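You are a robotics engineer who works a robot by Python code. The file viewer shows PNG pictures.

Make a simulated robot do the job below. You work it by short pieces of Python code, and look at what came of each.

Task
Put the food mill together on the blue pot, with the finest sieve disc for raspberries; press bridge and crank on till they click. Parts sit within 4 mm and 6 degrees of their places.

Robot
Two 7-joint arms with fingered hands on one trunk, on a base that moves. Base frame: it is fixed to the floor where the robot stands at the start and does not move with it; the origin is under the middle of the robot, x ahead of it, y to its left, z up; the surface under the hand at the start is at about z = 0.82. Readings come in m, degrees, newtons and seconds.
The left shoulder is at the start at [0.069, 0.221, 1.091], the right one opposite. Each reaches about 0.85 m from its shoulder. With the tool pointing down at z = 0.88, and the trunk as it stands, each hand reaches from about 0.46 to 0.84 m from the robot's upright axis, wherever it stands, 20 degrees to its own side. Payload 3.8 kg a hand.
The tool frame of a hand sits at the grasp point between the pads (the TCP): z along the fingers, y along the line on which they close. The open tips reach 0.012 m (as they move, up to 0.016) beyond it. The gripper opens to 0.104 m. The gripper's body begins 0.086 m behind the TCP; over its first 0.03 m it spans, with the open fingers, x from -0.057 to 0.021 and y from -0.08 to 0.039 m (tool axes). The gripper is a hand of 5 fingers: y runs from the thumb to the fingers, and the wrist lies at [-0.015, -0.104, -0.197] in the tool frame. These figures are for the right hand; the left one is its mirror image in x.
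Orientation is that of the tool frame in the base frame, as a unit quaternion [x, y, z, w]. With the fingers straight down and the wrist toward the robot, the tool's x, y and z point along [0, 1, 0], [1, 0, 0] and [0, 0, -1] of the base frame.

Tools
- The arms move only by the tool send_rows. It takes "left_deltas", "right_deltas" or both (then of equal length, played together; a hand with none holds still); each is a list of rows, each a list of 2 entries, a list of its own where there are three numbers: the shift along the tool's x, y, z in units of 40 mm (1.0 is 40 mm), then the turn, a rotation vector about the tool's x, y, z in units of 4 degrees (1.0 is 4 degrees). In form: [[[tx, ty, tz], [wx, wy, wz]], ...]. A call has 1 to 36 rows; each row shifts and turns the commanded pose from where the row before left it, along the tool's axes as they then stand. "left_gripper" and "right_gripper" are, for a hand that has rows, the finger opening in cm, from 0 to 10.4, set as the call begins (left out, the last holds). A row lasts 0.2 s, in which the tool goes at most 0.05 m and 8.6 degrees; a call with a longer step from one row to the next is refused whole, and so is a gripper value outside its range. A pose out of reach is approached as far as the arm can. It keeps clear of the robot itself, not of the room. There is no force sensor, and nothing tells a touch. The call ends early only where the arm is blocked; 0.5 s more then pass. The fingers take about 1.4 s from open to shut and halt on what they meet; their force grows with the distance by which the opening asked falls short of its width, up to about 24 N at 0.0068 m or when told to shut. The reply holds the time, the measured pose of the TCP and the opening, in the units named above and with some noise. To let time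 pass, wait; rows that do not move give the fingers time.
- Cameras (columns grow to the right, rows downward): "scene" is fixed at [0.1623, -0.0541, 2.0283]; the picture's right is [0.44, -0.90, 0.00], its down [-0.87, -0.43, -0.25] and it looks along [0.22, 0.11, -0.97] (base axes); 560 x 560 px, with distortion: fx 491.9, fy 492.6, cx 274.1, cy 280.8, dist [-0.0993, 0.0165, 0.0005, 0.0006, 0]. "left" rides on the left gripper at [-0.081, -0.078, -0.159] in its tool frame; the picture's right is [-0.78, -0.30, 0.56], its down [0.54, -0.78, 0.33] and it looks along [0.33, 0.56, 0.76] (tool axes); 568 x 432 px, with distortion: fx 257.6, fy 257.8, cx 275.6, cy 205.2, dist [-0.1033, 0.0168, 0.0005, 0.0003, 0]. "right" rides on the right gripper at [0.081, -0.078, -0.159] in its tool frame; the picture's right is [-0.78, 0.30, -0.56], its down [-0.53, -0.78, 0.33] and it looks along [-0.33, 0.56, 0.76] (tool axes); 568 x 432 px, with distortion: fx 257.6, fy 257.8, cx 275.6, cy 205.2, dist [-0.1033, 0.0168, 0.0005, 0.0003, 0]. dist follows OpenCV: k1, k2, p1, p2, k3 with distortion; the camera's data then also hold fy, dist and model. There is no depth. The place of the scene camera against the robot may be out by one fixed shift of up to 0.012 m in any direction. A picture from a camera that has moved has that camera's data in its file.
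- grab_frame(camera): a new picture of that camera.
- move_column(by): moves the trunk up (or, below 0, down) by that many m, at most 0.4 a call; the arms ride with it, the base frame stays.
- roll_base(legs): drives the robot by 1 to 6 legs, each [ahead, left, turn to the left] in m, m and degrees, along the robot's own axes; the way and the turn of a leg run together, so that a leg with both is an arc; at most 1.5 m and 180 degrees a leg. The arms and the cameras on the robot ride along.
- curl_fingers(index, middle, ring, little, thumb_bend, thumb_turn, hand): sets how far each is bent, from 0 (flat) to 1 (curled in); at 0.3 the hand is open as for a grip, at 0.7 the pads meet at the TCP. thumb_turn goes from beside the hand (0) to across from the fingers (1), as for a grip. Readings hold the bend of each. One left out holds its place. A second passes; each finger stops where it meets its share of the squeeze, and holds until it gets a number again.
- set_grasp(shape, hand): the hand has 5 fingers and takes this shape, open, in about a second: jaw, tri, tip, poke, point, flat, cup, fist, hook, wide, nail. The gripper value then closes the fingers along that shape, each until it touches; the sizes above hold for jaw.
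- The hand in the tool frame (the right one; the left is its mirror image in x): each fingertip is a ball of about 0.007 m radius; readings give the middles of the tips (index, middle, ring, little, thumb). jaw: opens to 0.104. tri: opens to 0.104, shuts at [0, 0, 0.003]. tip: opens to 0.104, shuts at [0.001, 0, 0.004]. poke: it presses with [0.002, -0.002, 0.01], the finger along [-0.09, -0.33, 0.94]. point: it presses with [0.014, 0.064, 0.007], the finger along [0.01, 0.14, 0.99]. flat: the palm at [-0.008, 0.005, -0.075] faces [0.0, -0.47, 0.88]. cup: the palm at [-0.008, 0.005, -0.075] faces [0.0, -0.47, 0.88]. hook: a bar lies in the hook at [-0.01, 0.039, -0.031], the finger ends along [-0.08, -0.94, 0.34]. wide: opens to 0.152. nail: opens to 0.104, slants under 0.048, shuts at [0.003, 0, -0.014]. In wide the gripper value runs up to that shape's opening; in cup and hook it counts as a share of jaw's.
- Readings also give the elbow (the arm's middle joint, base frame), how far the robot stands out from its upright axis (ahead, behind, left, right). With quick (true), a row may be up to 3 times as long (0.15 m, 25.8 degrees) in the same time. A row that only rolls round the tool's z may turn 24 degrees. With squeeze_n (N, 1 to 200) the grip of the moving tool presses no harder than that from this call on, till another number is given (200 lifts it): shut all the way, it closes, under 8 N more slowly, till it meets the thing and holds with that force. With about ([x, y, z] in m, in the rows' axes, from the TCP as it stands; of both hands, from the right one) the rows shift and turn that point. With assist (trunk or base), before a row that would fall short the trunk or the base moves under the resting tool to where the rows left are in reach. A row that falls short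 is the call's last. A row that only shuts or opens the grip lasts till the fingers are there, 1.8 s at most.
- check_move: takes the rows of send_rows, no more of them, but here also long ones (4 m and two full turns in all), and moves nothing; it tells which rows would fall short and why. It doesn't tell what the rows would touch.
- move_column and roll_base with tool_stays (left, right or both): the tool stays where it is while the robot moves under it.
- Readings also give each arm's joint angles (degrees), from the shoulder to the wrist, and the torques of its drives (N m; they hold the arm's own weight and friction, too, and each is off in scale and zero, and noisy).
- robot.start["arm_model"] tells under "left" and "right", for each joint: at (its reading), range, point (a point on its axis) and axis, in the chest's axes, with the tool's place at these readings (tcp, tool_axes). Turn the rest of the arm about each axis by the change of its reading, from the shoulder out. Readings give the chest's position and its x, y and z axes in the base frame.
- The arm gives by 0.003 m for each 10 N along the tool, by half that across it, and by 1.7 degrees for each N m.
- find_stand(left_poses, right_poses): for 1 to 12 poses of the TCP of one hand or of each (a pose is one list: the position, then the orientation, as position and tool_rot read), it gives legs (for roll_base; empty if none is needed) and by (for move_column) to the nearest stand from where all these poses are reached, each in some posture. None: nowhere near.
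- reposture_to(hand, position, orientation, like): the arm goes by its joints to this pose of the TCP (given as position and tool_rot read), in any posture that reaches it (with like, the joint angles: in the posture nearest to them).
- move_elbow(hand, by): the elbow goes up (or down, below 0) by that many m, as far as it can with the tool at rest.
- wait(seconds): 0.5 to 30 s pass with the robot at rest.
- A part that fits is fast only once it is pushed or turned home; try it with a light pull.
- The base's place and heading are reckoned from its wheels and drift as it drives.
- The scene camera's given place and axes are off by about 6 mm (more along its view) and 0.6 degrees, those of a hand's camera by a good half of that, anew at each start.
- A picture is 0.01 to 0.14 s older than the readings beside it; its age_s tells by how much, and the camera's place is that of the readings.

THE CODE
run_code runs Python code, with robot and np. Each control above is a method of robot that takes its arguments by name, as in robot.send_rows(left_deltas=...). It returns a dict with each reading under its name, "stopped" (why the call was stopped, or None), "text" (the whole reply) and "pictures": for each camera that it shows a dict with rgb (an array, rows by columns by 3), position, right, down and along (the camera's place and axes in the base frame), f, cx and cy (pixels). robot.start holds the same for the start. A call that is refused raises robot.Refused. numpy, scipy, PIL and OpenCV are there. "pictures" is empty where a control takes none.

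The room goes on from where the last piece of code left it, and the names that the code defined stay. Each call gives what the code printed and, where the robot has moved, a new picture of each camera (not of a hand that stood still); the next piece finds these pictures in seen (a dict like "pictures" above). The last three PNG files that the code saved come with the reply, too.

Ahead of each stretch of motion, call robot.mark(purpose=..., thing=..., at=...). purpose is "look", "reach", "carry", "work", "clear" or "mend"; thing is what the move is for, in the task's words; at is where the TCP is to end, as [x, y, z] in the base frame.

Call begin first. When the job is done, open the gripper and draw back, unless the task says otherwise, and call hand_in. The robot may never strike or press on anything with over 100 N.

Request:
begin()

```text
The code runs in /workdir/runs/start0.
time: 0.0
left_position: [0.4077, 0.4349, 1.0909]
left_tool_rot: [0.707, 0.708, 0.001, 0.0]
left_opening: 0.1036
left_shape: jaw
left_bend: [0.3, 0.3, 0.3, 0.3, 0.3, 0.97]
left_fingertips: [[-0.0064, 0.0586, 0.0027], [0.0108, 0.0594, 0.004], [0.0273, 0.0606, -0.0002], [0.0431, 0.0569, -0.0194], [-0.0003, -0.0593, 0.0025]]
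left_joint angles: [11.6, 76.7, 46.4, 115.5, 83.9, -102.0, 15.9]
left_joint torques: [4.44, 10.35, 5.68, -0.46, -0.17, 0.75, -0.12]
left_elbow: [0.0857, 0.5106, 1.0453]
right_position: [0.4902, 0.0863, 1.0914]
right_tool_rot: [0.707, 0.707, 0.0, -0.001]
right_opening: 0.1034
right_shape: jaw
right_bend: [0.3, 0.3, 0.3, 0.3, 0.3, 0.97]
right_fingertips: [[0.0059, 0.0582, 0.0032], [-0.0109, 0.0594, 0.0038], [-0.0281, 0.0587, -0.0003], [-0.0431, 0.0573, -0.0194], [-0.0001, -0.059, 0.0016]]
right_joint angles: [132.6, 11.1, -88.6, 92.1, -96.2, 90.4, -99.1]
right_joint torques: [9.66, 2.24, 5.27, -1.64, -0.96, -0.21, -0.05]
right_elbow: [0.32, -0.2494, 1.2405]
trunk travel left (down, up): [-0.175, 0.281]
robot x, y, heading: [-0.0, -0.0039, -0.4]
stands out: [0.566, 0.316, 0.575, 0.309]
chest position: [0.0302, 0.0003, 1.0995]
chest axes: [[0.9785, 0.0, -0.2062], [0.0, 1.0, -0.0001], [0.2062, 0.0001, 0.9785]]
at 0 s; pictures: scene, right, left
```

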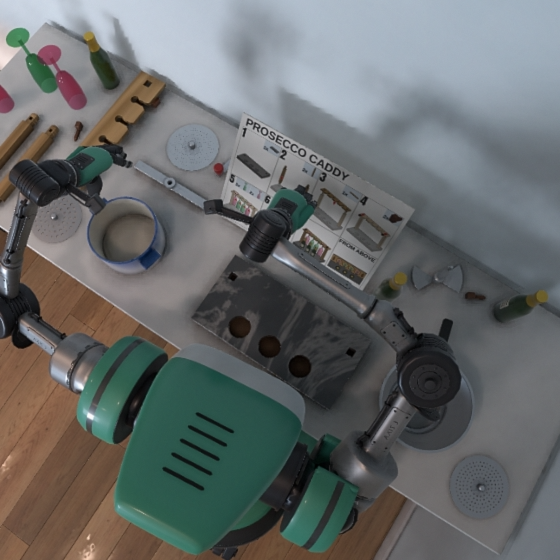

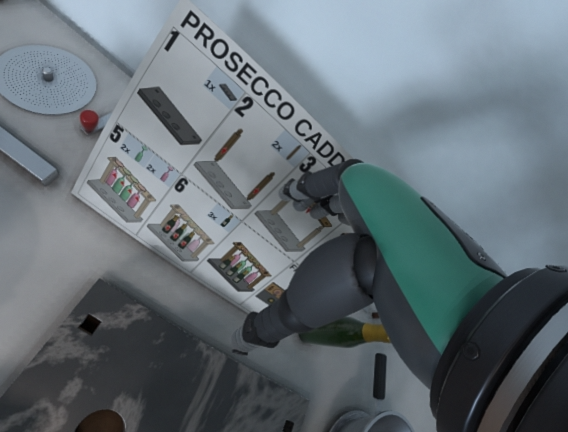

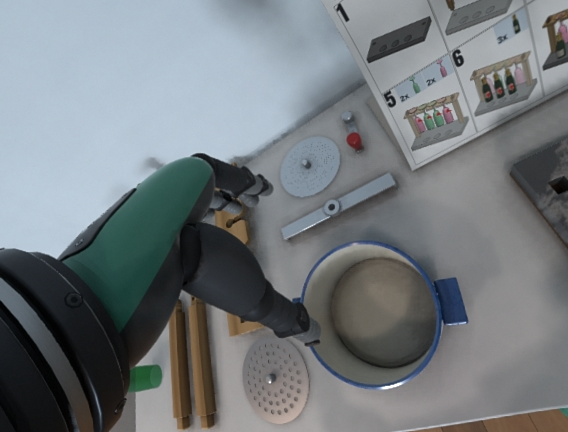

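```python
from PIL import Image
import cv2, json
print(robot.start.keys())
P0=robot.start['pictures']
for k,v in P0.items():
    print(k,{a:(b if a!='rgb' else b.shape) for a,b in v.items()})
def up(p,box=None,s=3,name='a.png'):
    im=Image.fromarray(p['rgb'] if isinstance(p,dict) else p)
    if box: im=im.crop(box)
    im=im.resize((int(im.width*s),int(im.height*s)),Image.BICUBIC); im.save(name)
up(P0['scene'],(0,0,280,300),4,'s1.png')
up(P0['scene'],(320,230,560,560),4,'s2.png')
up(P0['left'],(220,80,480,432),3.5,'l1.png')
print(json.dumps(robot.start['arm_model'],default=str))
```

```text
dict_keys(['stopped', 'text', 'time', 'left_position', 'left_tool_rot', 'left_opening', 'left_shape', 'left_bend', 'left_fingertips', 'left_joint angles', 'left_joint torques', 'left_elbow', 'right_position', 'right_tool_rot', 'right_opening', 'right_shape', 'right_bend', 'right_fingertips', 'right_joint angles', 'right_joint torques', 'right_elbow', 'trunk travel left (down, up)', 'robot x, y, heading', 'stands out', 'chest position', 'chest axes', 'pictures', 'arm_model'])
scene {'position': array([ 0.1623, -0.0541,  2.0283]), 'right': array([ 0.4433, -0.8964,  0.    ]), 'down': array([-0.8685, -0.4294, -0.2477]), 'along': array([ 0.222 ,  0.1098, -0.9688]), 'f': 491.9, 'cx': 274.1, 'cy': 280.8, 'fy': 492.6, 'dist': array([-0.0993,  0.0165,  0.0005,  0.0006,  0.    ]), 'model': 'radial', 'age_s': 0.036, 'rgb': (560, 560, 3)}
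right {'position': array([0.4112, 0.1672, 1.2483]), 'right': array([ 0.2965, -0.7765,  0.5561]), 'down': array([-0.7766, -0.5349, -0.3329]), 'along': array([ 0.556 , -0.3331, -0.7615]), 'f': 257.6, 'cx': 275.6, 'cy': 205.2, 'fy': 257.8, 'dist': array([-0.1033,  0.0168,  0.0005,  0.0003,  0.    ]), 'model': 'radial', 'age_s': 0.037, 'rgb': (432, 568, 3)}
left {'position': array([0.3293, 0.3538, 1.2485]), 'right': array([-0.2971, -0.7759, -0.5566]), 'down': array([-0.7756,  0.536 , -0.3333]), 'along': array([ 0.557 ,  0.3327, -0.7611]), 'f': 257.6, 'cx': 275.6, 'cy': 205.2, 'fy': 257.8, 'dist': array([-0.1033,  0.0168,  0.0005,  0.0003,  0.    ]), 'model': 'radial', 'age_s': 0.02, 'rgb': (432, 568, 3)}
{"left": {"at": [11.61, 76.69, 46.39, 115.49, 83.94, -101.99, 15.89], "range": [[-66.0, 170.0], [-23.0, 147.0], [-147.0, 147.0], [2.0, 144.0], [-164.0, 164.0], [-115.0, 115.0], [-172.0, 172.0]], "point": [[0.0397, 0.1519, 0.0002], [0.0397, 0.2209, 0.0002], [0.0437, 0.3062, -0.0195], [0.069, 0.5101, -0.041], [0.1255, 0.51, 0.0522], [0.2285, 0.4501, 0.2408], [0.2699, 0.4501, 0.2046]], "axis": [[0.0, -1.0, -0.0001], [0.9795, 0.0, 0.2015], [-0.0464, -0.9732, 0.2253], [0.8445, -0.1587, -0.5116], [-0.4617, 0.2685, -0.8454], [-0.1808, -0.9616, -0.2066], [-0.7536, 0.0004, 0.6573]], "slides": [false, false, false, false, false, false, false], "tcp": [0.3713, 0.435, 0.0693], "tool_axes": [[0.0008, 1.0, 0.0003], [0.9785, -0.0009, 0.2063], [0.2063, 0.0001, -0.9785]]}, "right": {"at": [132.58, 11.15, -88.57, 92.12, -96.17, 90.43, -99.12], "range": [[-66.0, 170.0], [-23.0, 147.0], [-147.0, 147.0], [2.0, 144.0], [-164.0, 164.0], [-115.0, 115.0], [-172.0, 172.0]], "point": [[0.0397, -0.1522, 0.0002], [0.0397, -0.2213, 0.0002], [0.103, -0.2382, 0.0584], [0.2543, -0.2487, 0.1985], [0.2862, -0.1497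, 0.2314], [0.3081, 0.0705, 0.2591], [0.3496, 0.0705, 0.223]], "axis": [[0.0, -1.0, -0.0001], [0.6768, 0.0001, -0.7362], [0.7223, -0.1934, 0.664], [-0.6801, -0.0246, 0.7327], [0.0986, 0.9873, 0.1246], [-0.6492, 0.1587, -0.7439], [0.7535, 0.0001, -0.6575]], "slides": [false, false, false, false, false, false, false], "tcp": [0.451, 0.0855, 0.0877], "tool_axes": [[0.0, 1.0, 0.0002], [0.9785, 0.0, 0.2061], [0.2061, 0.0002, -0.9785]]}}
at 0 s; pictures: s1.png, s2.png, l1.png
```

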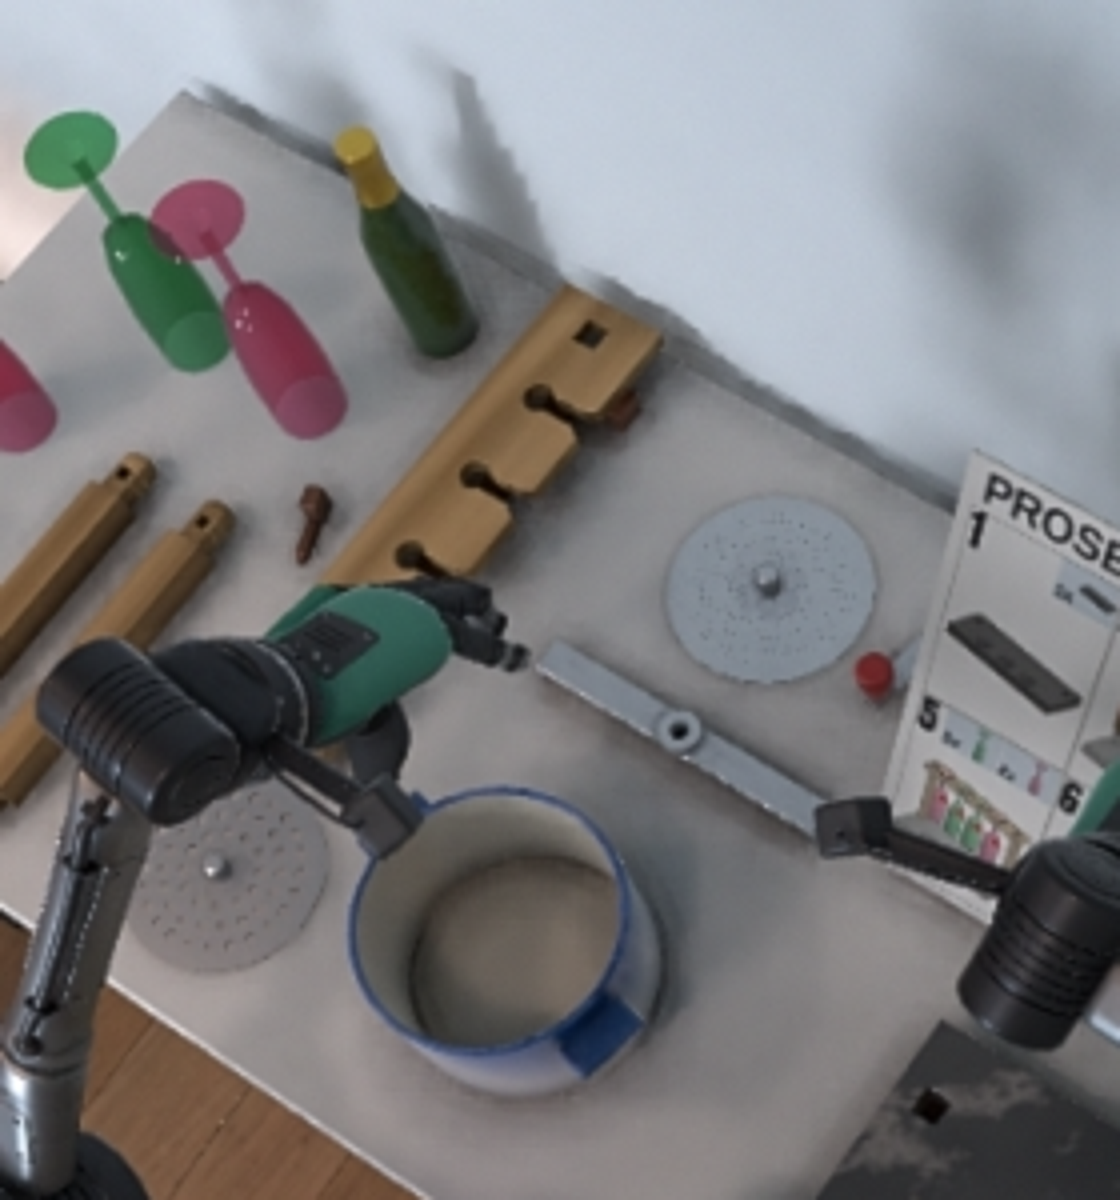

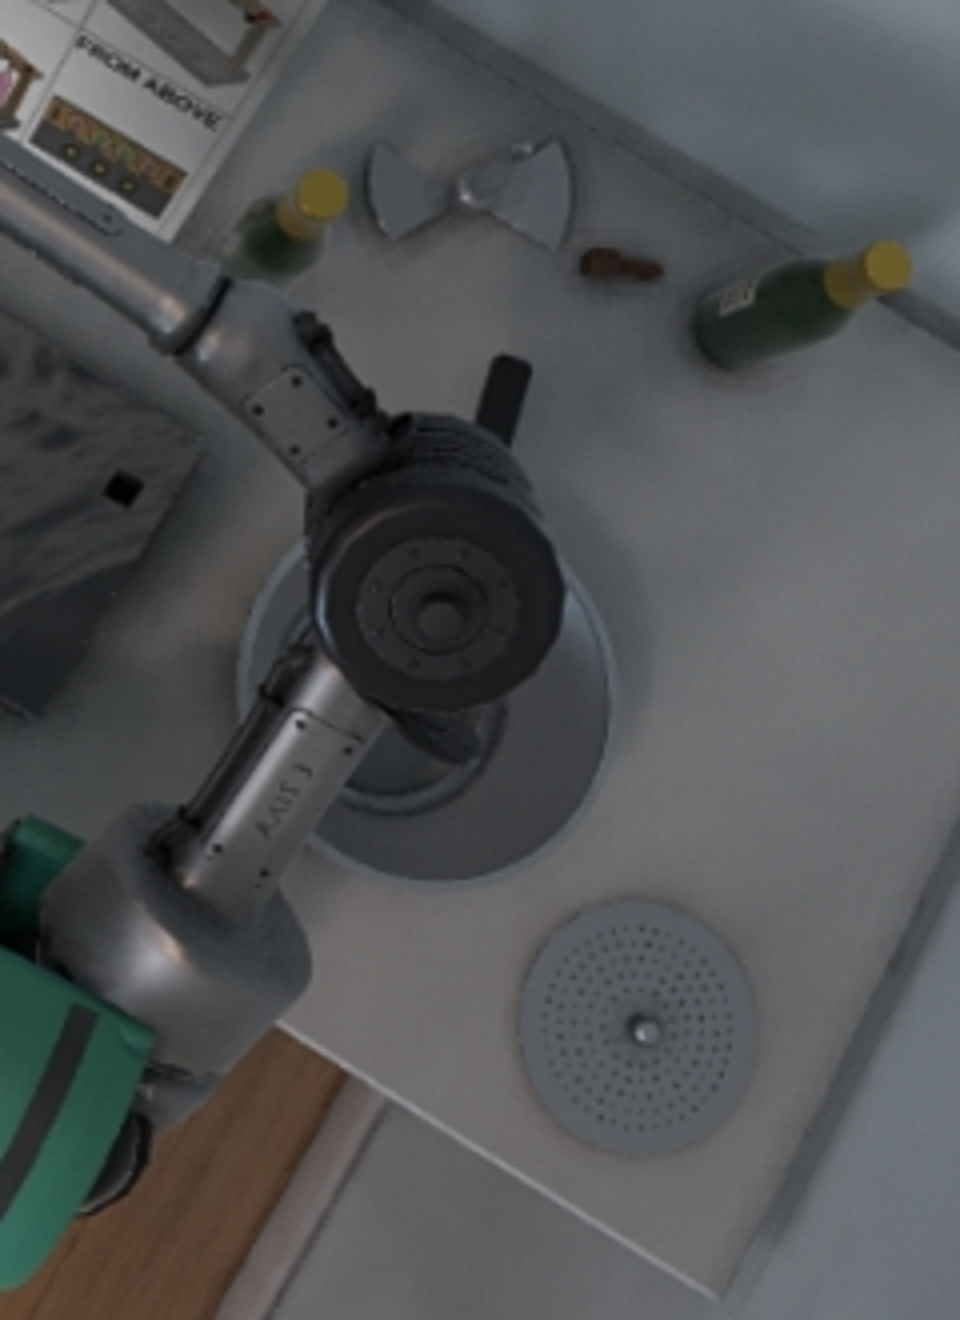

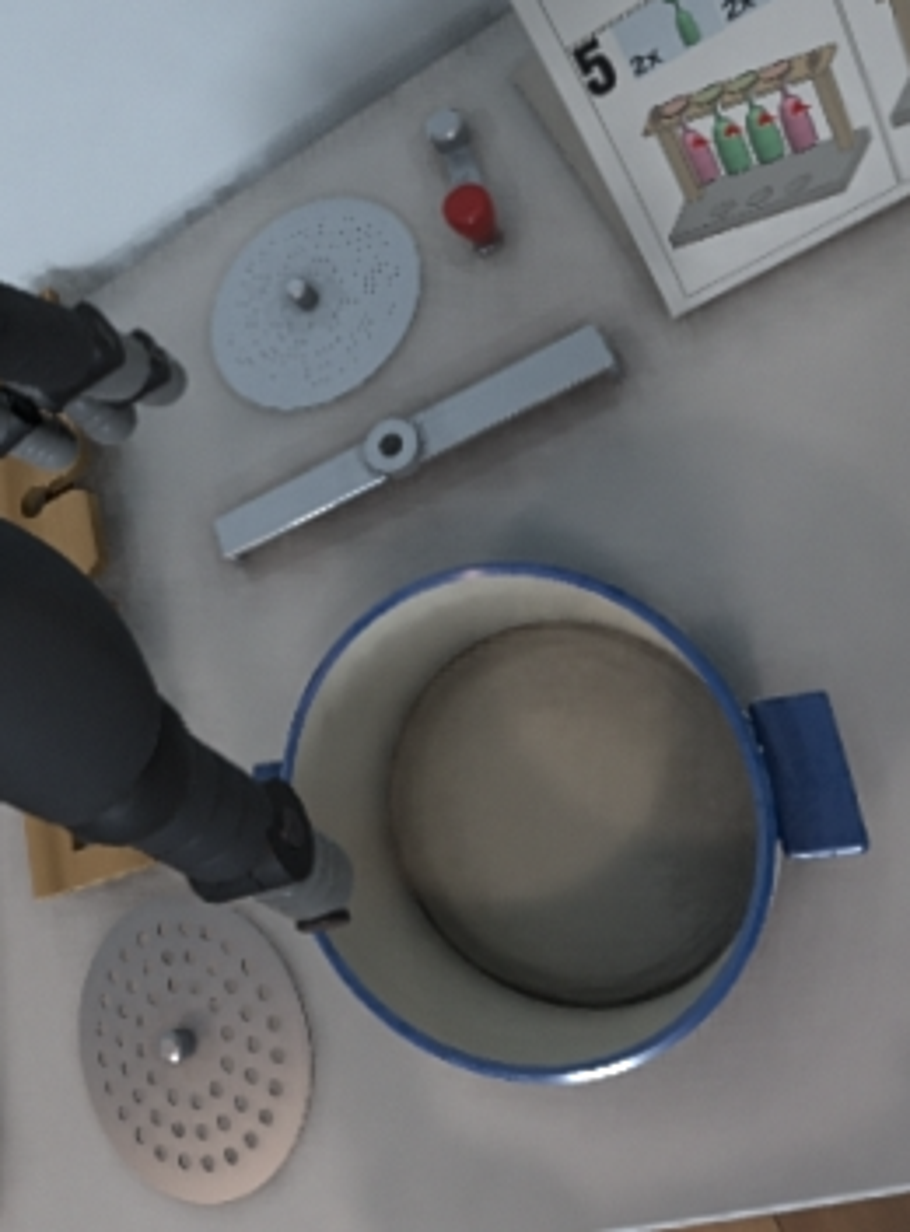

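```python
from scipy.spatial.transform import Rotation as Rot
from scipy.optimize import least_squares
np.set_printoptions(precision=4,suppress=True,linewidth=160)
def K(p): return np.array([[p['f'],0,p['cx']],[0,p['fy'],p['cy']],[0,0,1.]])
def Rc(p): return np.array([p['right'],p['down'],p['along']]).T
def ray(p,uv):
    uv=np.array(uv,float).reshape(-1,1,2)
    n=cv2.undistortPointsIter(uv,K(p),np.array(p['dist'],float),None,None,(cv2.TERM_CRITERIA_COUNT|cv2.TERM_CRITERIA_EPS,50,1e-9)).reshape(-1,2)
    d=np.c_[n,np.ones(len(n))]@Rc(p).T
    return d/np.linalg.norm(d,axis=1,keepdims=True)
def onz(p,uv,z):
    d=ray(p,uv); o=np.array(p['position'])
    r=o+d*((z-o[2])/d[:,2])[:,None]
    return r[0] if len(r)==1 else r
def proj(p,X):
    X=np.array(X,float).reshape(-1,3)
    c=(X-np.array(p['position']))@Rc(p)
    x=c[:,0]/c[:,2];y=c[:,1]/c[:,2];r2=x*x+y*y
    k1,k2,p1,p2,k3=p['dist']
    g=1+k1*r2+k2*r2*r2+k3*r2**3
    xd=x*g+2*p1*x*y+p2*(r2+2*x*x); yd=y*g+p1*(r2+2*y*y)+2*p2*x*y
    r=np.c_[p['f']*xd+p['cx'],p['fy']*yd+p['cy']]
    return r[0] if len(r)==1 else r
def tri(obs):
    A=np.zeros((3,3));b=np.zeros(3)
    for p,uv in obs:
        d=ray(p,uv)[0];M=np.eye(3)-np.outer(d,d);A+=M;b+=M@np.array(p['position'])
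    X=np.linalg.solve(A,b)
    return X,[np.round(proj(p,X)-np.array(uv),1) for p,uv in obs]
def avg(cam,n=8):
    ps=[robot.grab_frame(camera=cam)['pictures'][cam] for i in range(n)]
    p=dict(ps[-1]); p['rgb']=np.mean([q['rgb'].astype(float) for q in ps],0).round().astype(np.uint8)
    for k in ('position','right','down','along'): p[k]=np.mean([q[k] for q in ps],0)
    return p
S0=avg('scene');L0=avg('left');R0=avg('right')
def zoom(p,box,s,name,gain=1.0,gamma=1.0,grid=10,pts=None):
    from PIL import ImageDraw
    a=p['rgb'].astype(float)/255
    a=np.clip(a*gain,0,1)**gamma
    im=Image.fromarray((a*255).astype(np.uint8)).crop(box)
    im=im.resize((int(im.width*s),int(im.height*s)),Image.LANCZOS)
    d=ImageDraw.Draw(im)
    if grid:
        for x in range((box[0]//grid+1)*grid,box[2],grid):
            X=(x-box[0]+.5)*s; d.line([X,0,X,7],fill='yellow'); 
            if x%(2*grid)==0: d.text((X+2,8),str(x),fill='yellow')
        for y in range((box[1]//grid+1)*grid,box[3],grid):
            Y=(y-box[1]+.5)*s; d.line([0,Y,7,Y],fill='yellow'); 
            if y%(2*grid)==0: d.text((9,Y-5),str(y),fill='yellow')
    if pts is not None:
        for u,v in np.array(pts).reshape(-1,2):
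            X=(u-box[0]+.5)*s;Y=(v-box[1]+.5)*s
            d.ellipse([X-1.5,Y-1.5,X+1.5,Y+1.5],fill='lime')
    im.save(name)
zoom(S0,(360,240,520,460),5.5,'a.png',1.6)
zoom(L0,(270,95,410,250),7,'b.png',1.3)
zoom(R0,(0,30,130,200),7,'c.png',1.3)
for n,uv,z in [('fine',(192,146),.82),('bridge',(169.5,183),.84),('pot',(122,230),.94),('bowl',(427,403),.91),('blade',(438,279),.82),('med',(479,487),.82),('crank',(218,168),.86)]:
    print(n,onz(S0,uv,z))
```

```text
fine [0.6823 0.4558 0.82  ]
bridge [0.5513 0.4478 0.84  ]
pot [0.3631 0.4479 0.94  ]
bowl [ 0.3176 -0.359   0.91  ]
blade [ 0.6299 -0.2918  0.82  ]
med [ 0.2037 -0.5733  0.82  ]
crank [0.6382 0.3455 0.86  ]
at 0 s; pictures: a.png, b.png, c.png
```

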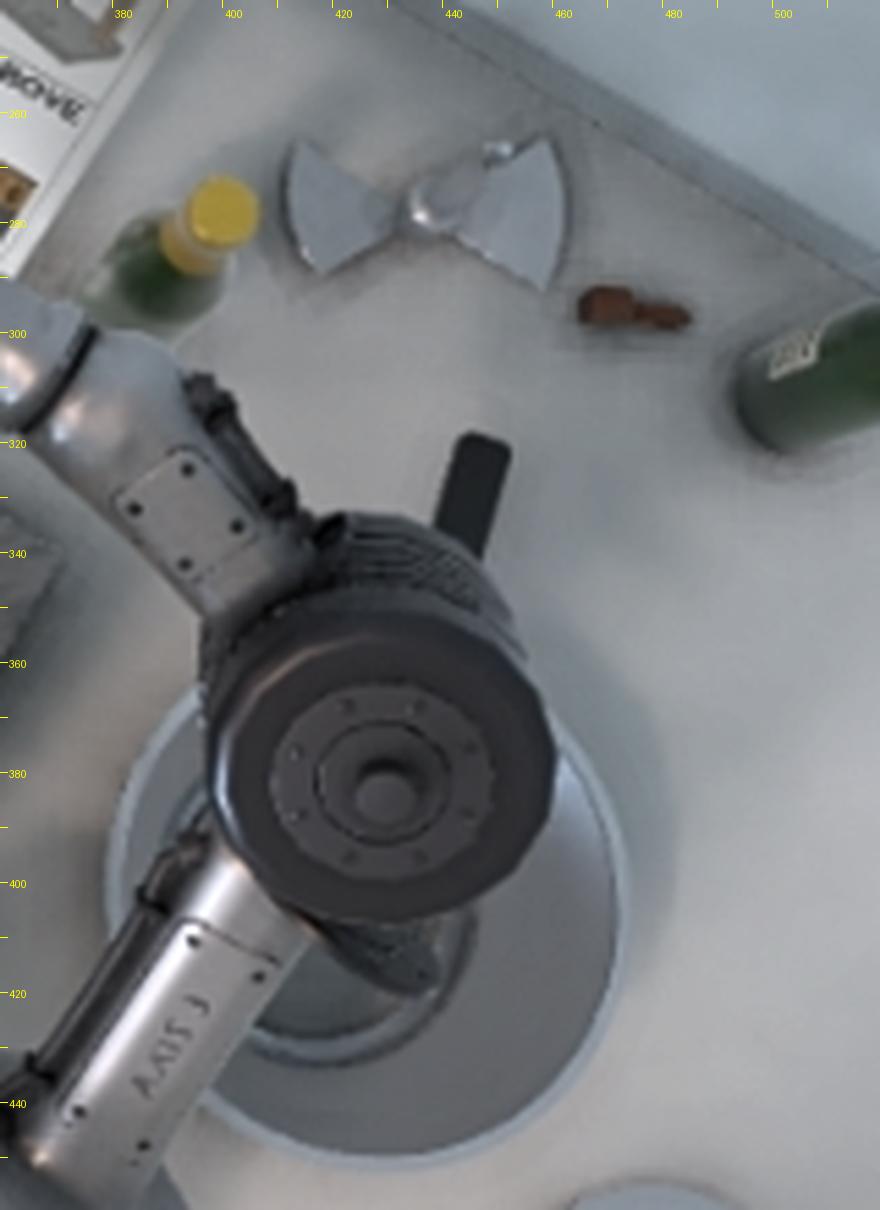

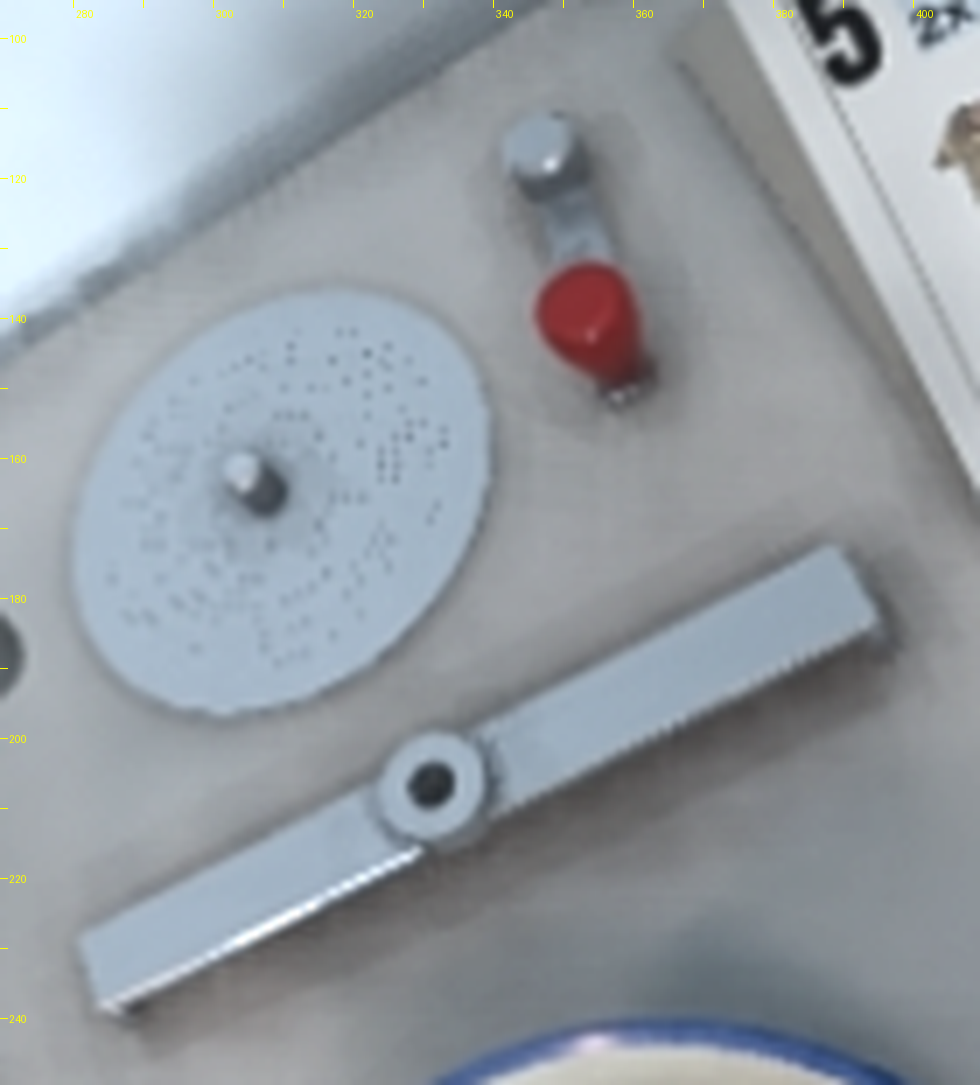

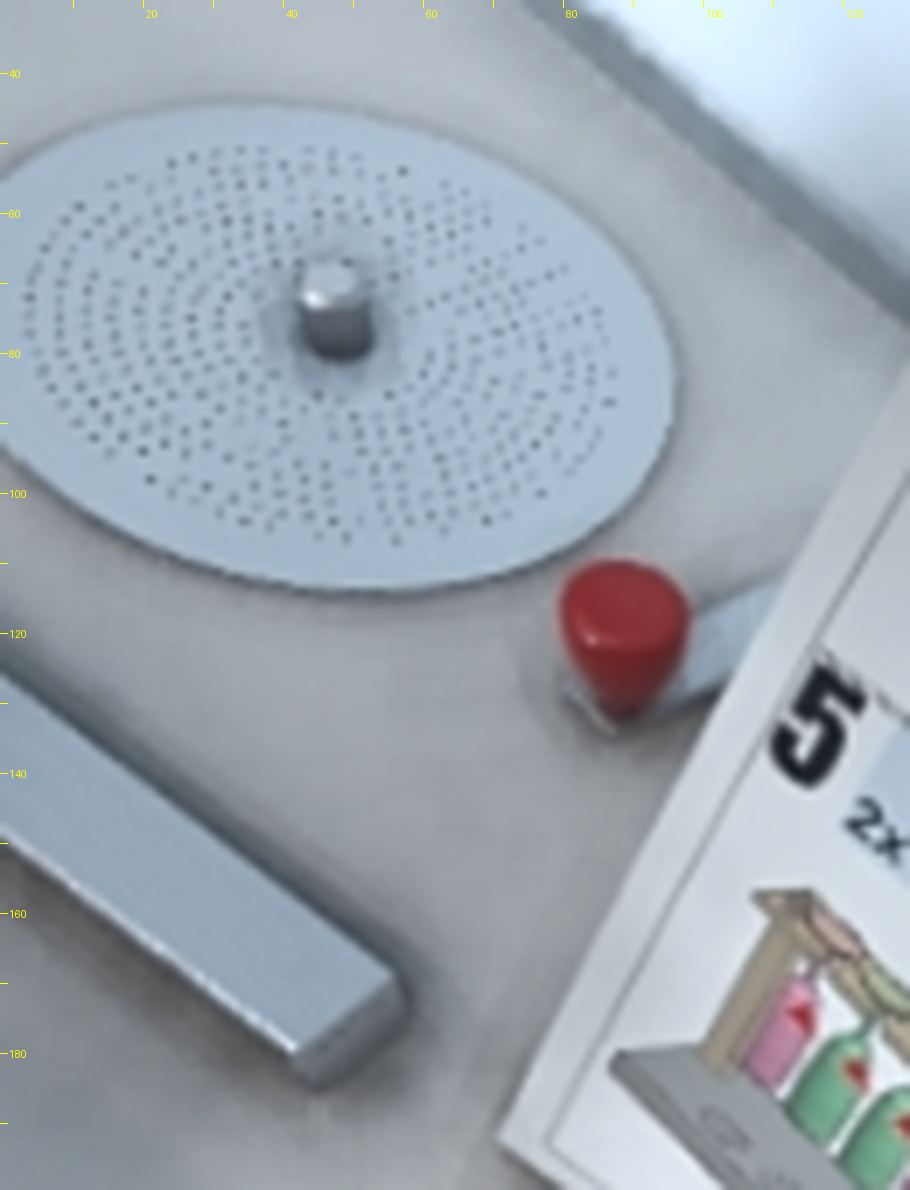

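```python
zoom(S0,(125,110,235,220),9,'a.png',1.2)
zoom(S0,(75,185,180,290),9,'b.png',1.2)
zoom(R0,(290,290,450,432),6,'c.png',1.8)
print(tri([(L0,(304,161.7)),(R0,(46.3,69.5))]))
print(tri([(L0,(353,138.5)),(R0,(88.5,116))]))
print(tri([(L0,(388.5,172.3)),(R0,(55.5,168.5))]))
print(tri([(L0,(394.7,183)),(R0,(41.5,179.5))]))
```

```text
(array([0.6628, 0.433 , 0.8576]), [array([0.3, 0.2]), array([ 0.1, -0.5])])
(array([0.6276, 0.3333, 0.872 ]), [array([0.4, 0.3]), array([ 0.1, -0.6])])
(array([0.5413, 0.3188, 0.8553]), [array([0.8, 0.5]), array([ 0.2, -1.1])])
(array([0.5187, 0.321 , 0.8564]), [array([0.9, 0.6]), array([ 0.2, -1.2])])
at 0 s; pictures: a.png, b.png, c.png
```

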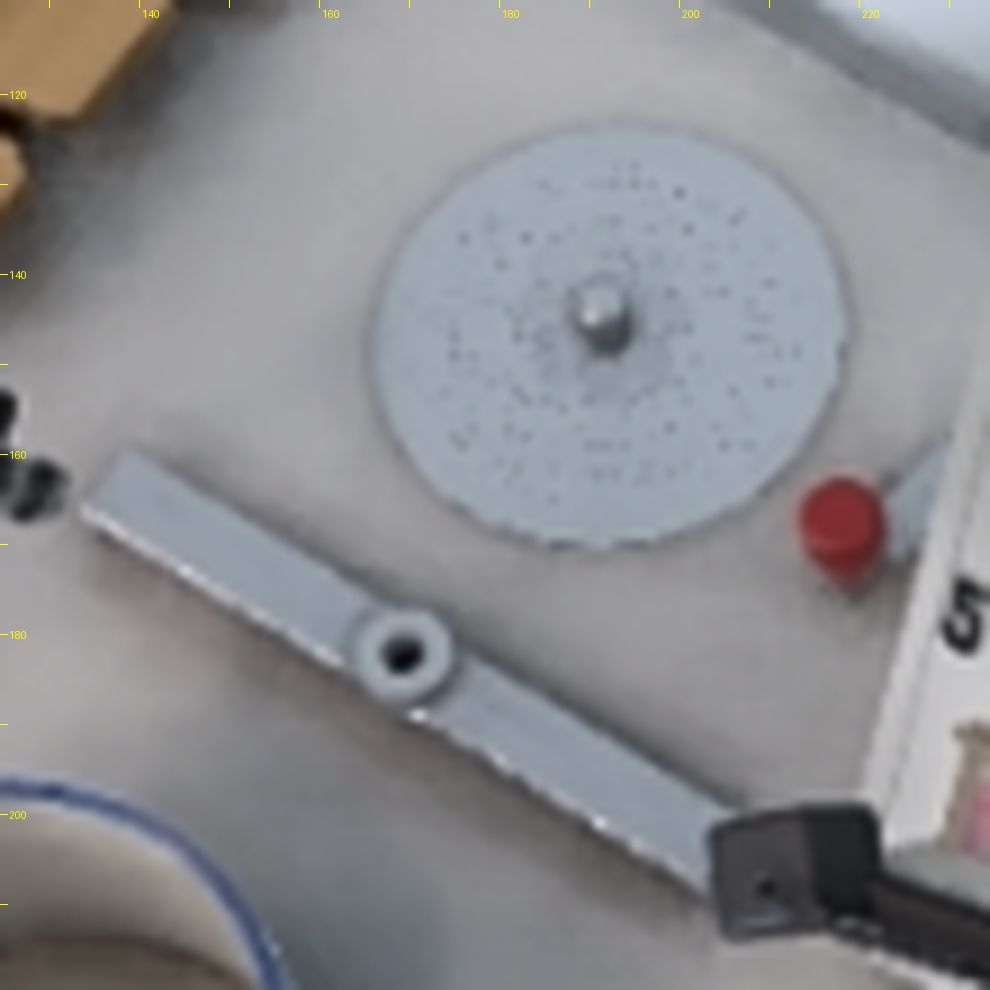

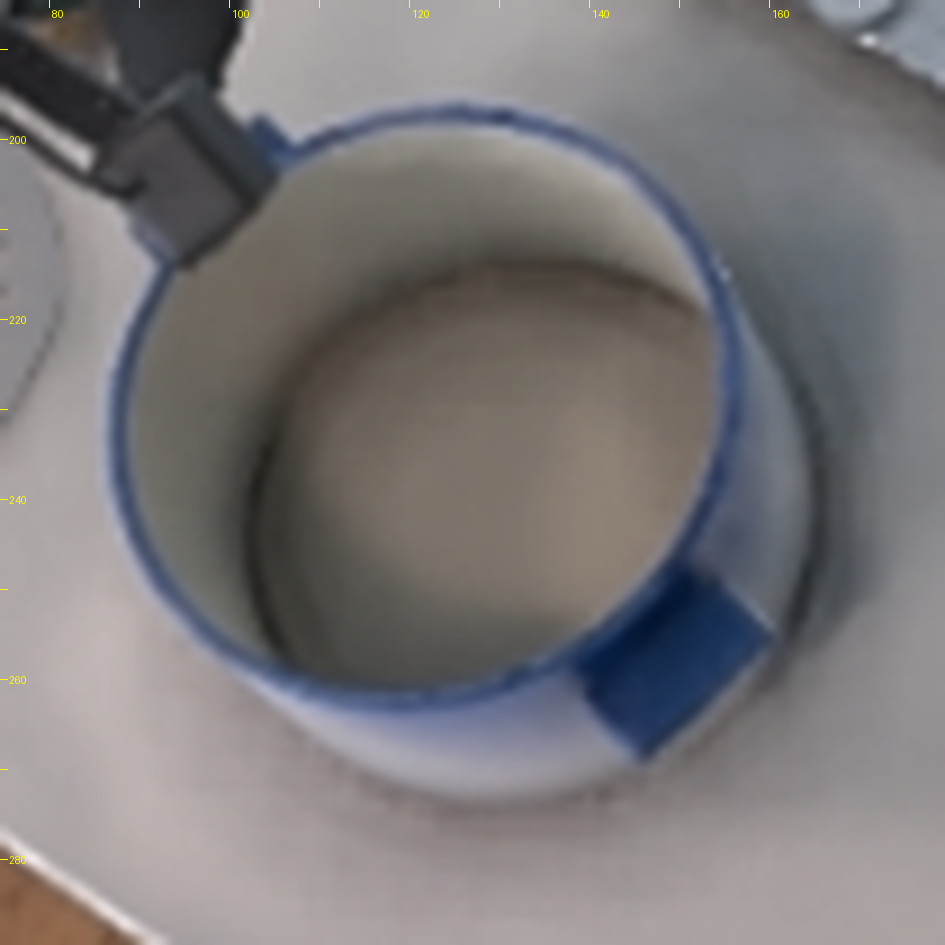

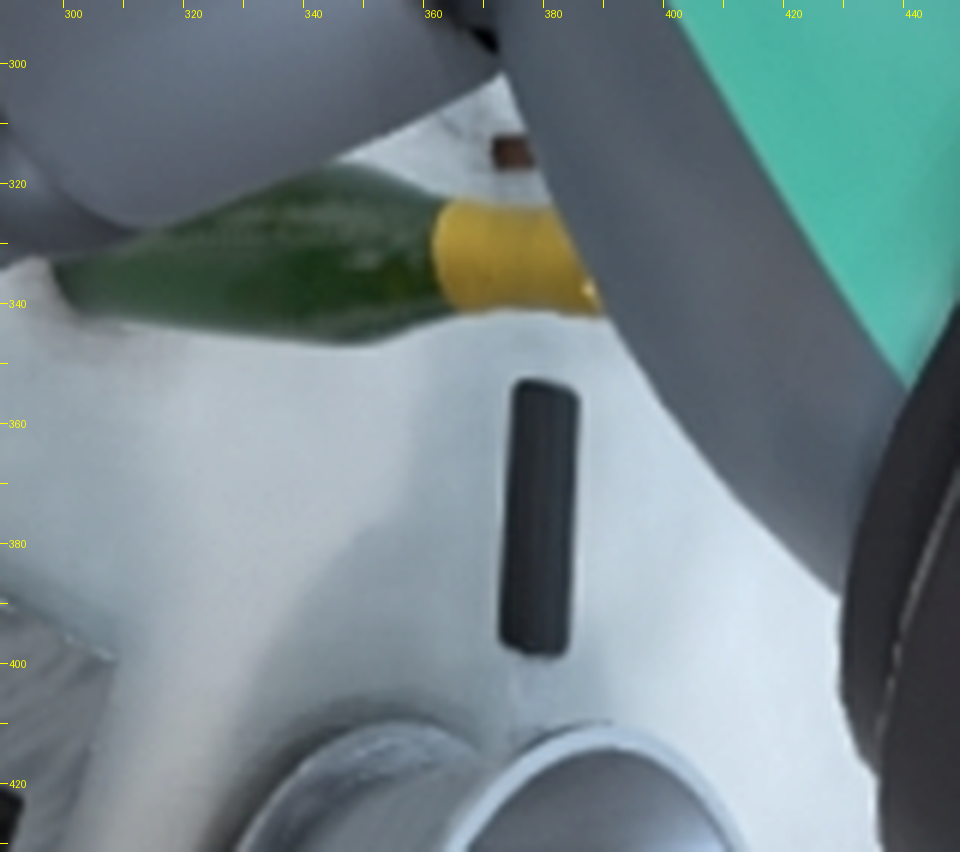

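```python
from scipy.ndimage import map_coordinates, gaussian_filter
def circ(c,r,a): return np.c_[c[0]+r*np.cos(a),c[1]+r*np.sin(a),np.full(len(a),c[2])]
def edges(p,c,r,ang,fn,sign,w=3.0,sig=0.6):
    img=gaussian_filter(fn(p['rgb'].astype(float)),sig)
    a=np.radians(ang)
    P=proj(p,circ(c,r,a)).reshape(-1,2); T=proj(p,circ(c,r,a+1e-3)).reshape(-1,2)-P; O=proj(p,circ(c,r*1.01,a)).reshape(-1,2)-P
    N=np.c_[T[:,1],-T[:,0]];N/=np.linalg.norm(N,axis=1,keepdims=True);N*=np.sign((N*O).sum(1))[:,None]
    t=np.arange(-w,w+.01,.1);out=[]
    for q,n in zip(P,N):
        if not(2<q[0]<img.shape[1]-3 and 2<q[1]<img.shape[0]-3): continue
        s=q+t[:,None]*n
        v=map_coordinates(img,[s[:,1],s[:,0]],order=3,mode='nearest')
        g=v if sign==0 else np.gradient(v)*sign
        i=np.argmax(g)
        if 0<i<len(t)-1: out.append(s[i])
    return np.array(out)
def fitc(p,uv,z):
    X=onz(p,uv,z)
    f=lambda q:np.hypot(X[:,0]-q[0],X[:,1]-q[1])-q[2]
    s=least_squares(f,[X[:,0].mean(),X[:,1].mean(),.08],loss='soft_l1',f_scale=.0005)
    return s.x,np.median(np.abs(s.fun))
blue=lambda a:a[...,2]-a[...,0]
gray=lambda a:a.mean(2)
A=np.arange(0,360,4.)
E={}
for nm,p,c in [('L',L0,(.663,.433,.84)),('R',R0,(.663,.433,.84)),('S',S0,tuple(onz(S0,(192,147),.84)))]:
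    r=.066;c=np.array(c)
    for it in range(4):
        e=edges(p,c,r,A,blue,-1,w=6 if it<2 else 2.5); q,m=fitc(p,e,.84); c[:2]=q[:2]; r=q[2]
    E['disc'+nm]=e
    print(nm,[fitc(p,e,z) for z in (.825,.84)])
for nm,p,c in [('L',L0,tuple(onz(L0,(371,314),.95))),('S',S0,tuple(onz(S0,(122,230),.95)))]:
    r=.08;c=np.array(c)
    for it in range(4):
        e=edges(p,c,r,A,blue,0,w=8 if it<2 else 2.5); q,m=fitc(p,e,.95); c[:2]=q[:2]; r=q[2]
    E['pot'+nm]=e
    print(nm,[fitc(p,e,z) for z in (.93,.95,.97)])
zoom(L0,(260,120,480,400),4,'a.png',pts=np.r_[E['potL'],E['discL']])
```

```text
L [(array([0.6773, 0.4361, 0.0706]), np.float64(0.0002827337458466625)), (array([0.6649, 0.4332, 0.0681]), np.float64(0.00027225901167497735))]
R [(array([0.6711, 0.4418, 0.0705]), np.float64(0.00020357703768357494)), (array([0.6619, 0.432 , 0.068 ]), np.float64(0.00019677947937798979))]
S [(array([0.6787, 0.4521, 0.0714]), np.float64(0.0003039187927680251)), (array([0.6722, 0.4458, 0.0705]), np.float64(0.00030002731065182503))]
L [(array([0.3679, 0.4382, 0.0804]), np.float64(0.0002269156467476774)), (array([0.3655, 0.4329, 0.0754]), np.float64(0.000211186846603581)), (array([0.3631, 0.4276, 0.0703]), np.float64(0.00019657985427955216))]
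S [(array([0.3657, 0.4538, 0.0839]), np.float64(0.0003292778959444881)), (array([0.362 , 0.4446, 0.0824]), np.float64(0.00032459521439967554)), (array([0.3583, 0.4353, 0.0808]), np.float64(0.00031991375123352483))]
at 0 s; pictures: a.png
```

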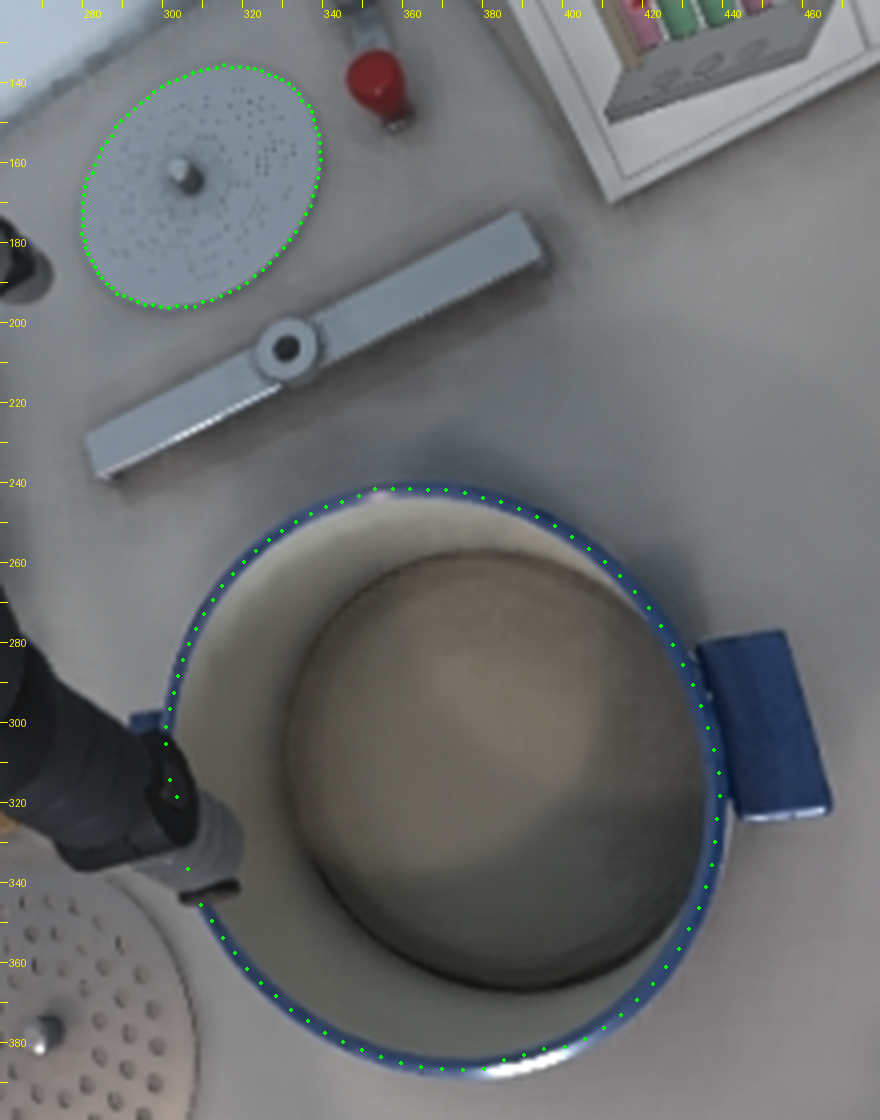

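```python
from PIL import ImageDraw
def ortho(p,z,xr,yr,res,name,gain=1.3,step=.1,pts=None):
    xs=np.arange(xr[1],xr[0],-res);ys=np.arange(yr[1],yr[0],-res)
    X,Y=np.meshgrid(xs,ys,indexing='ij')
    W=np.c_[X.ravel(),Y.ravel(),np.full(X.size,z)]
    uv=proj(p,W).astype(np.float32)
    c=(W-np.array(p['position']))@Rc(p)
    uv[(c[:,2]<=0)|(np.hypot(c[:,0],c[:,1])>1.9*c[:,2])]=-10
    im=cv2.remap(p['rgb'],uv[:,0].reshape(X.shape),uv[:,1].reshape(X.shape),cv2.INTER_CUBIC)
    im=Image.fromarray(np.clip(im*gain,0,255).astype(np.uint8));d=ImageDraw.Draw(im)
    for x in np.arange(np.ceil(xr[0]/step)*step,xr[1],step):
        r=(xr[1]-x)/res; d.text((2,r-5),'%.2f'%x,fill='yellow')
        for y in np.arange(np.ceil(yr[0]/step)*step,yr[1],step):
            cc=(yr[1]-y)/res; d.line([cc-2,r,cc+2,r],fill='yellow');d.line([cc,r-2,cc,r+2],fill='yellow')
    for y in np.arange(np.ceil(yr[0]/step)*step,yr[1],step): d.text(((yr[1]-y)/res-10,2),'%.2f'%y,fill='yellow')
    if pts is not None:
        for q in pts:
            cc=(yr[1]-q[1])/res;r=(xr[1]-q[0])/res;d.ellipse([cc-1.5,r-1.5,cc+1.5,r+1.5],fill='lime')
    if name: im.save(name)
    return im
ortho(S0,.82,(-.35,1.0),(-.85,1.1),.0014,'a.png')
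# card corners, bottle tops, handle end
print('card TL',tri([(S0,(243.5,112.5)),(R0,(187,-3))]))
print('card BL',tri([(L0,(412,170)),(R0,(71,192))]))
print('handle end',tri([(S0,(448,320)),(R0,(381,354))]))
print('bottle foil bottom',tri([(S0,(394,284)),(R0,(366,332))]))
```

```text
card TL (array([0.6949, 0.2798, 1.0783]), [array([2.1, 0.6]), array([-3.8, -3.4])])
card BL (array([0.528 , 0.2869, 0.8437]), [array([0.9, 0.6]), array([ 0.2, -1.2])])
handle end (array([ 0.5211, -0.3393,  0.8797]), [array([-0.4,  0.8]), array([ 0.4, -1. ])])
bottle foil bottom (array([ 0.5163, -0.1774,  0.9663]), [array([-0.3,  0.6]), array([ 0.4, -1. ])])
at 0 s; pictures: a.png
```

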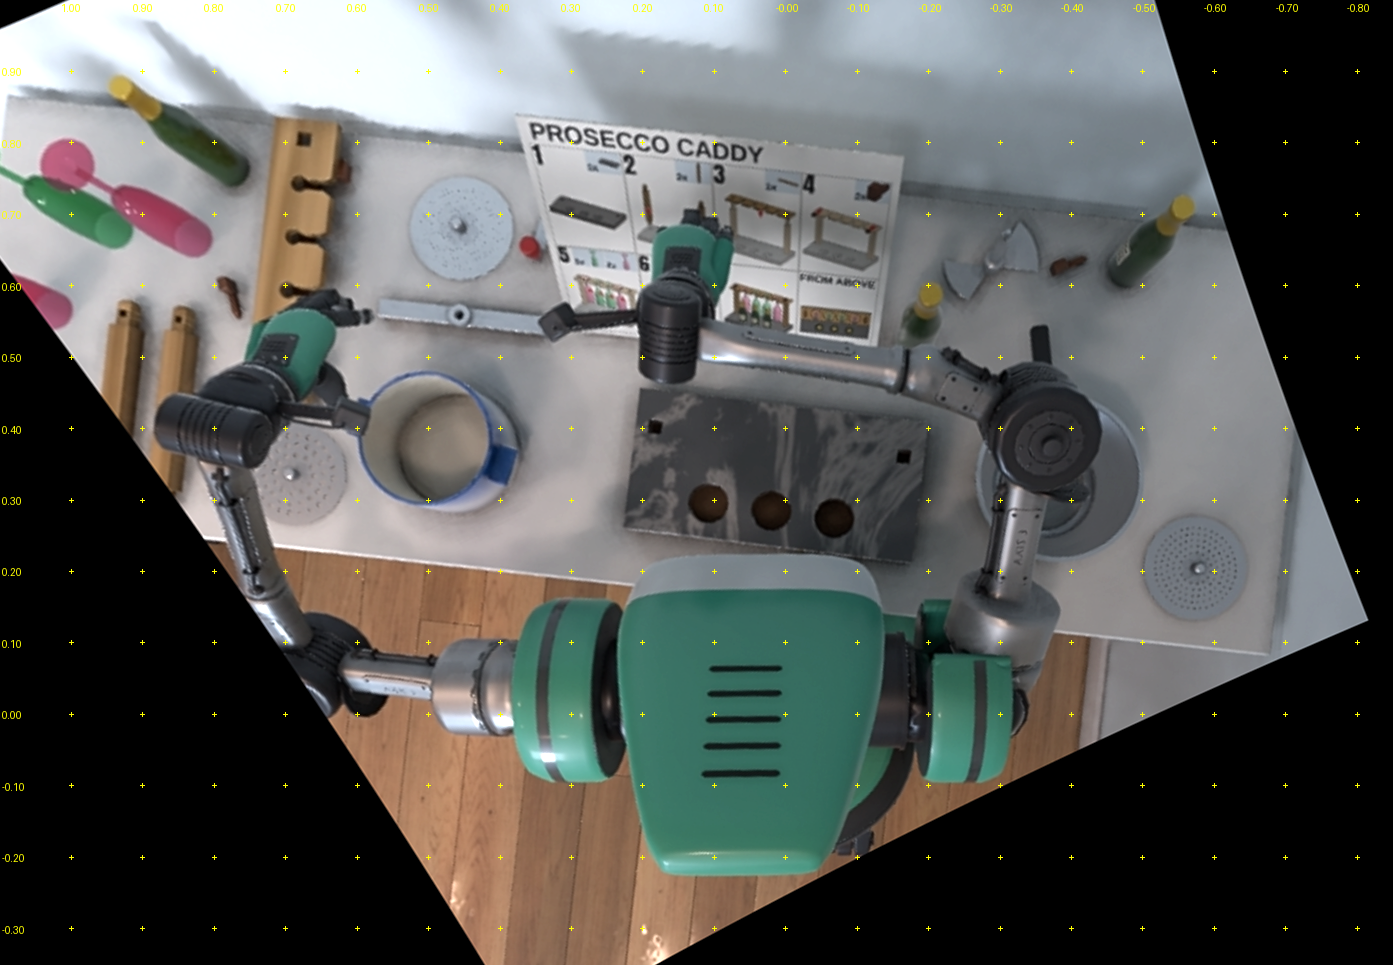

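```python
AM=robot.start['arm_model']
st=robot.start
def fk(h,q):
    m=AM[h];R=np.eye(3);t=np.zeros(3);pts=[]
    for i in range(7):
        p=np.array(m['point'][i]);a=np.array(m['axis'][i]);a=a/np.linalg.norm(a)
        pts.append(R@p+t)
        Ri=Rot.from_rotvec(a*np.radians(q[i]-m['at'][i])).as_matrix()
        t=t+R@(p-Ri@p);R=R@Ri
    return R@np.array(m['tcp'])+t,R@np.array(m['tool_axes']).T,np.array(pts)
def chest(s): return np.array(s['chest position']),np.array(s['chest axes']).T
cp,cR=chest(st)
for h in ('left','right'):
    p,R,pts=fk(h,st[h+'_joint angles']);print(cp+cR@p,st[h+'_position']);print(pts@cR.T+cp)
def Rz(a): return Rot.from_euler('z',a,degrees=True).as_matrix()
RD=np.array([[0,1,0],[1,0,0],[0,0,-1.]]).T
def ori(yaw,tilt=0,roll=0):
    # yaw: heading of tool y; tilt>0: fingers lean toward tool +y (wrist further back)
    return Rz(yaw)@RD@Rot.from_euler('x',-tilt,degrees=True).as_matrix()@Rot.from_euler('y',roll,degrees=True).as_matrix()
def quat(R): return list(Rot.from_matrix(R).as_quat())
def pose(p,R): return list(map(float,p))+quat(R)
print(ori(0,20))
def ik(h,p,R,ch,q0,n=1,reg=1e-3):
    cp,cR=ch;pl=cR.T@(np.array(p)-cp);Rl=cR.T@R
    rg=np.array(AM[h]['range']);best=None
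    for k in range(n):
        qs=np.clip(q0,rg[:,0]+3,rg[:,1]-3) if k==0 else np.random.uniform(rg[:,0]+5,rg[:,1]-5)
        def f(q):
            a,b,_=fk(h,q);return np.r_[(a-pl)*100,Rot.from_matrix(b@Rl.T).as_rotvec()*20,reg*(q-qs)]
        s=least_squares(f,qs,bounds=(rg[:,0]+2,rg[:,1]-2),max_nfev=60)
        e=np.linalg.norm(s.fun[:6])
        if best is None or e<best[0]: best=(e,s.x)
        if e<.05: break
    return best
def chest_at(x,y,hd,dz=0):
    return np.array([x,y,dz])+Rz(hd)@cp, Rz(hd)@cR
# bowl rim
c=onz(S0,(426,403),.90);r=.107
ang=np.r_[np.arange(85,150,3.),np.arange(185,295,3.)]
for it in range(4):
    e=edges(S0,c,r,ang,blue,0,w=5 if it<2 else 2);q,m=fitc(S0,e,.90);c[:2]=q[:2];r=q[2]
print(q,m);E['bowlS']=e
zoom(S0,(360,340,490,460),7,'a.png',1.6,pts=e)
print(robot.find_stand(right_poses=[pose((.31,-.47,.89),ori(90,20))]))
```

```text
[0.4078 0.4354 1.0907] [0.4077, 0.4349, 1.0909]
[[0.0691 0.1522 1.0915]
 [0.0691 0.2212 1.0915]
 [0.0689 0.3065 1.0714]
 [0.0893 0.5104 1.0452]
 [0.1638 0.5103 1.1247]
 [0.3034 0.4503 1.288 ]
 [0.3365 0.4504 1.244 ]]
[0.4897 0.0861 1.0923] [0.4902, 0.0863, 1.0914]
[[ 0.0691 -0.1519  1.0915]
 [ 0.0691 -0.221   1.0915]
 [ 0.143  -0.2378  1.1355]
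 [ 0.3199 -0.2481  1.2414]
 [ 0.3579 -0.1491  1.267 ]
 [ 0.385   0.0711  1.2894]
 [ 0.4182  0.0711  1.2455]]
[[ 0.      0.9397  0.342 ]
 [ 1.      0.      0.    ]
 [ 0.      0.342  -0.9397]]
[ 0.3207 -0.3617  0.106 ] 0.00022924083185911492
{'stopped': None, 'text': 'legs: []\nby: 0.0', 'legs': [], 'by': 0.0, 'pictures': {}}
at 0 s; pictures: scene, a.png
```

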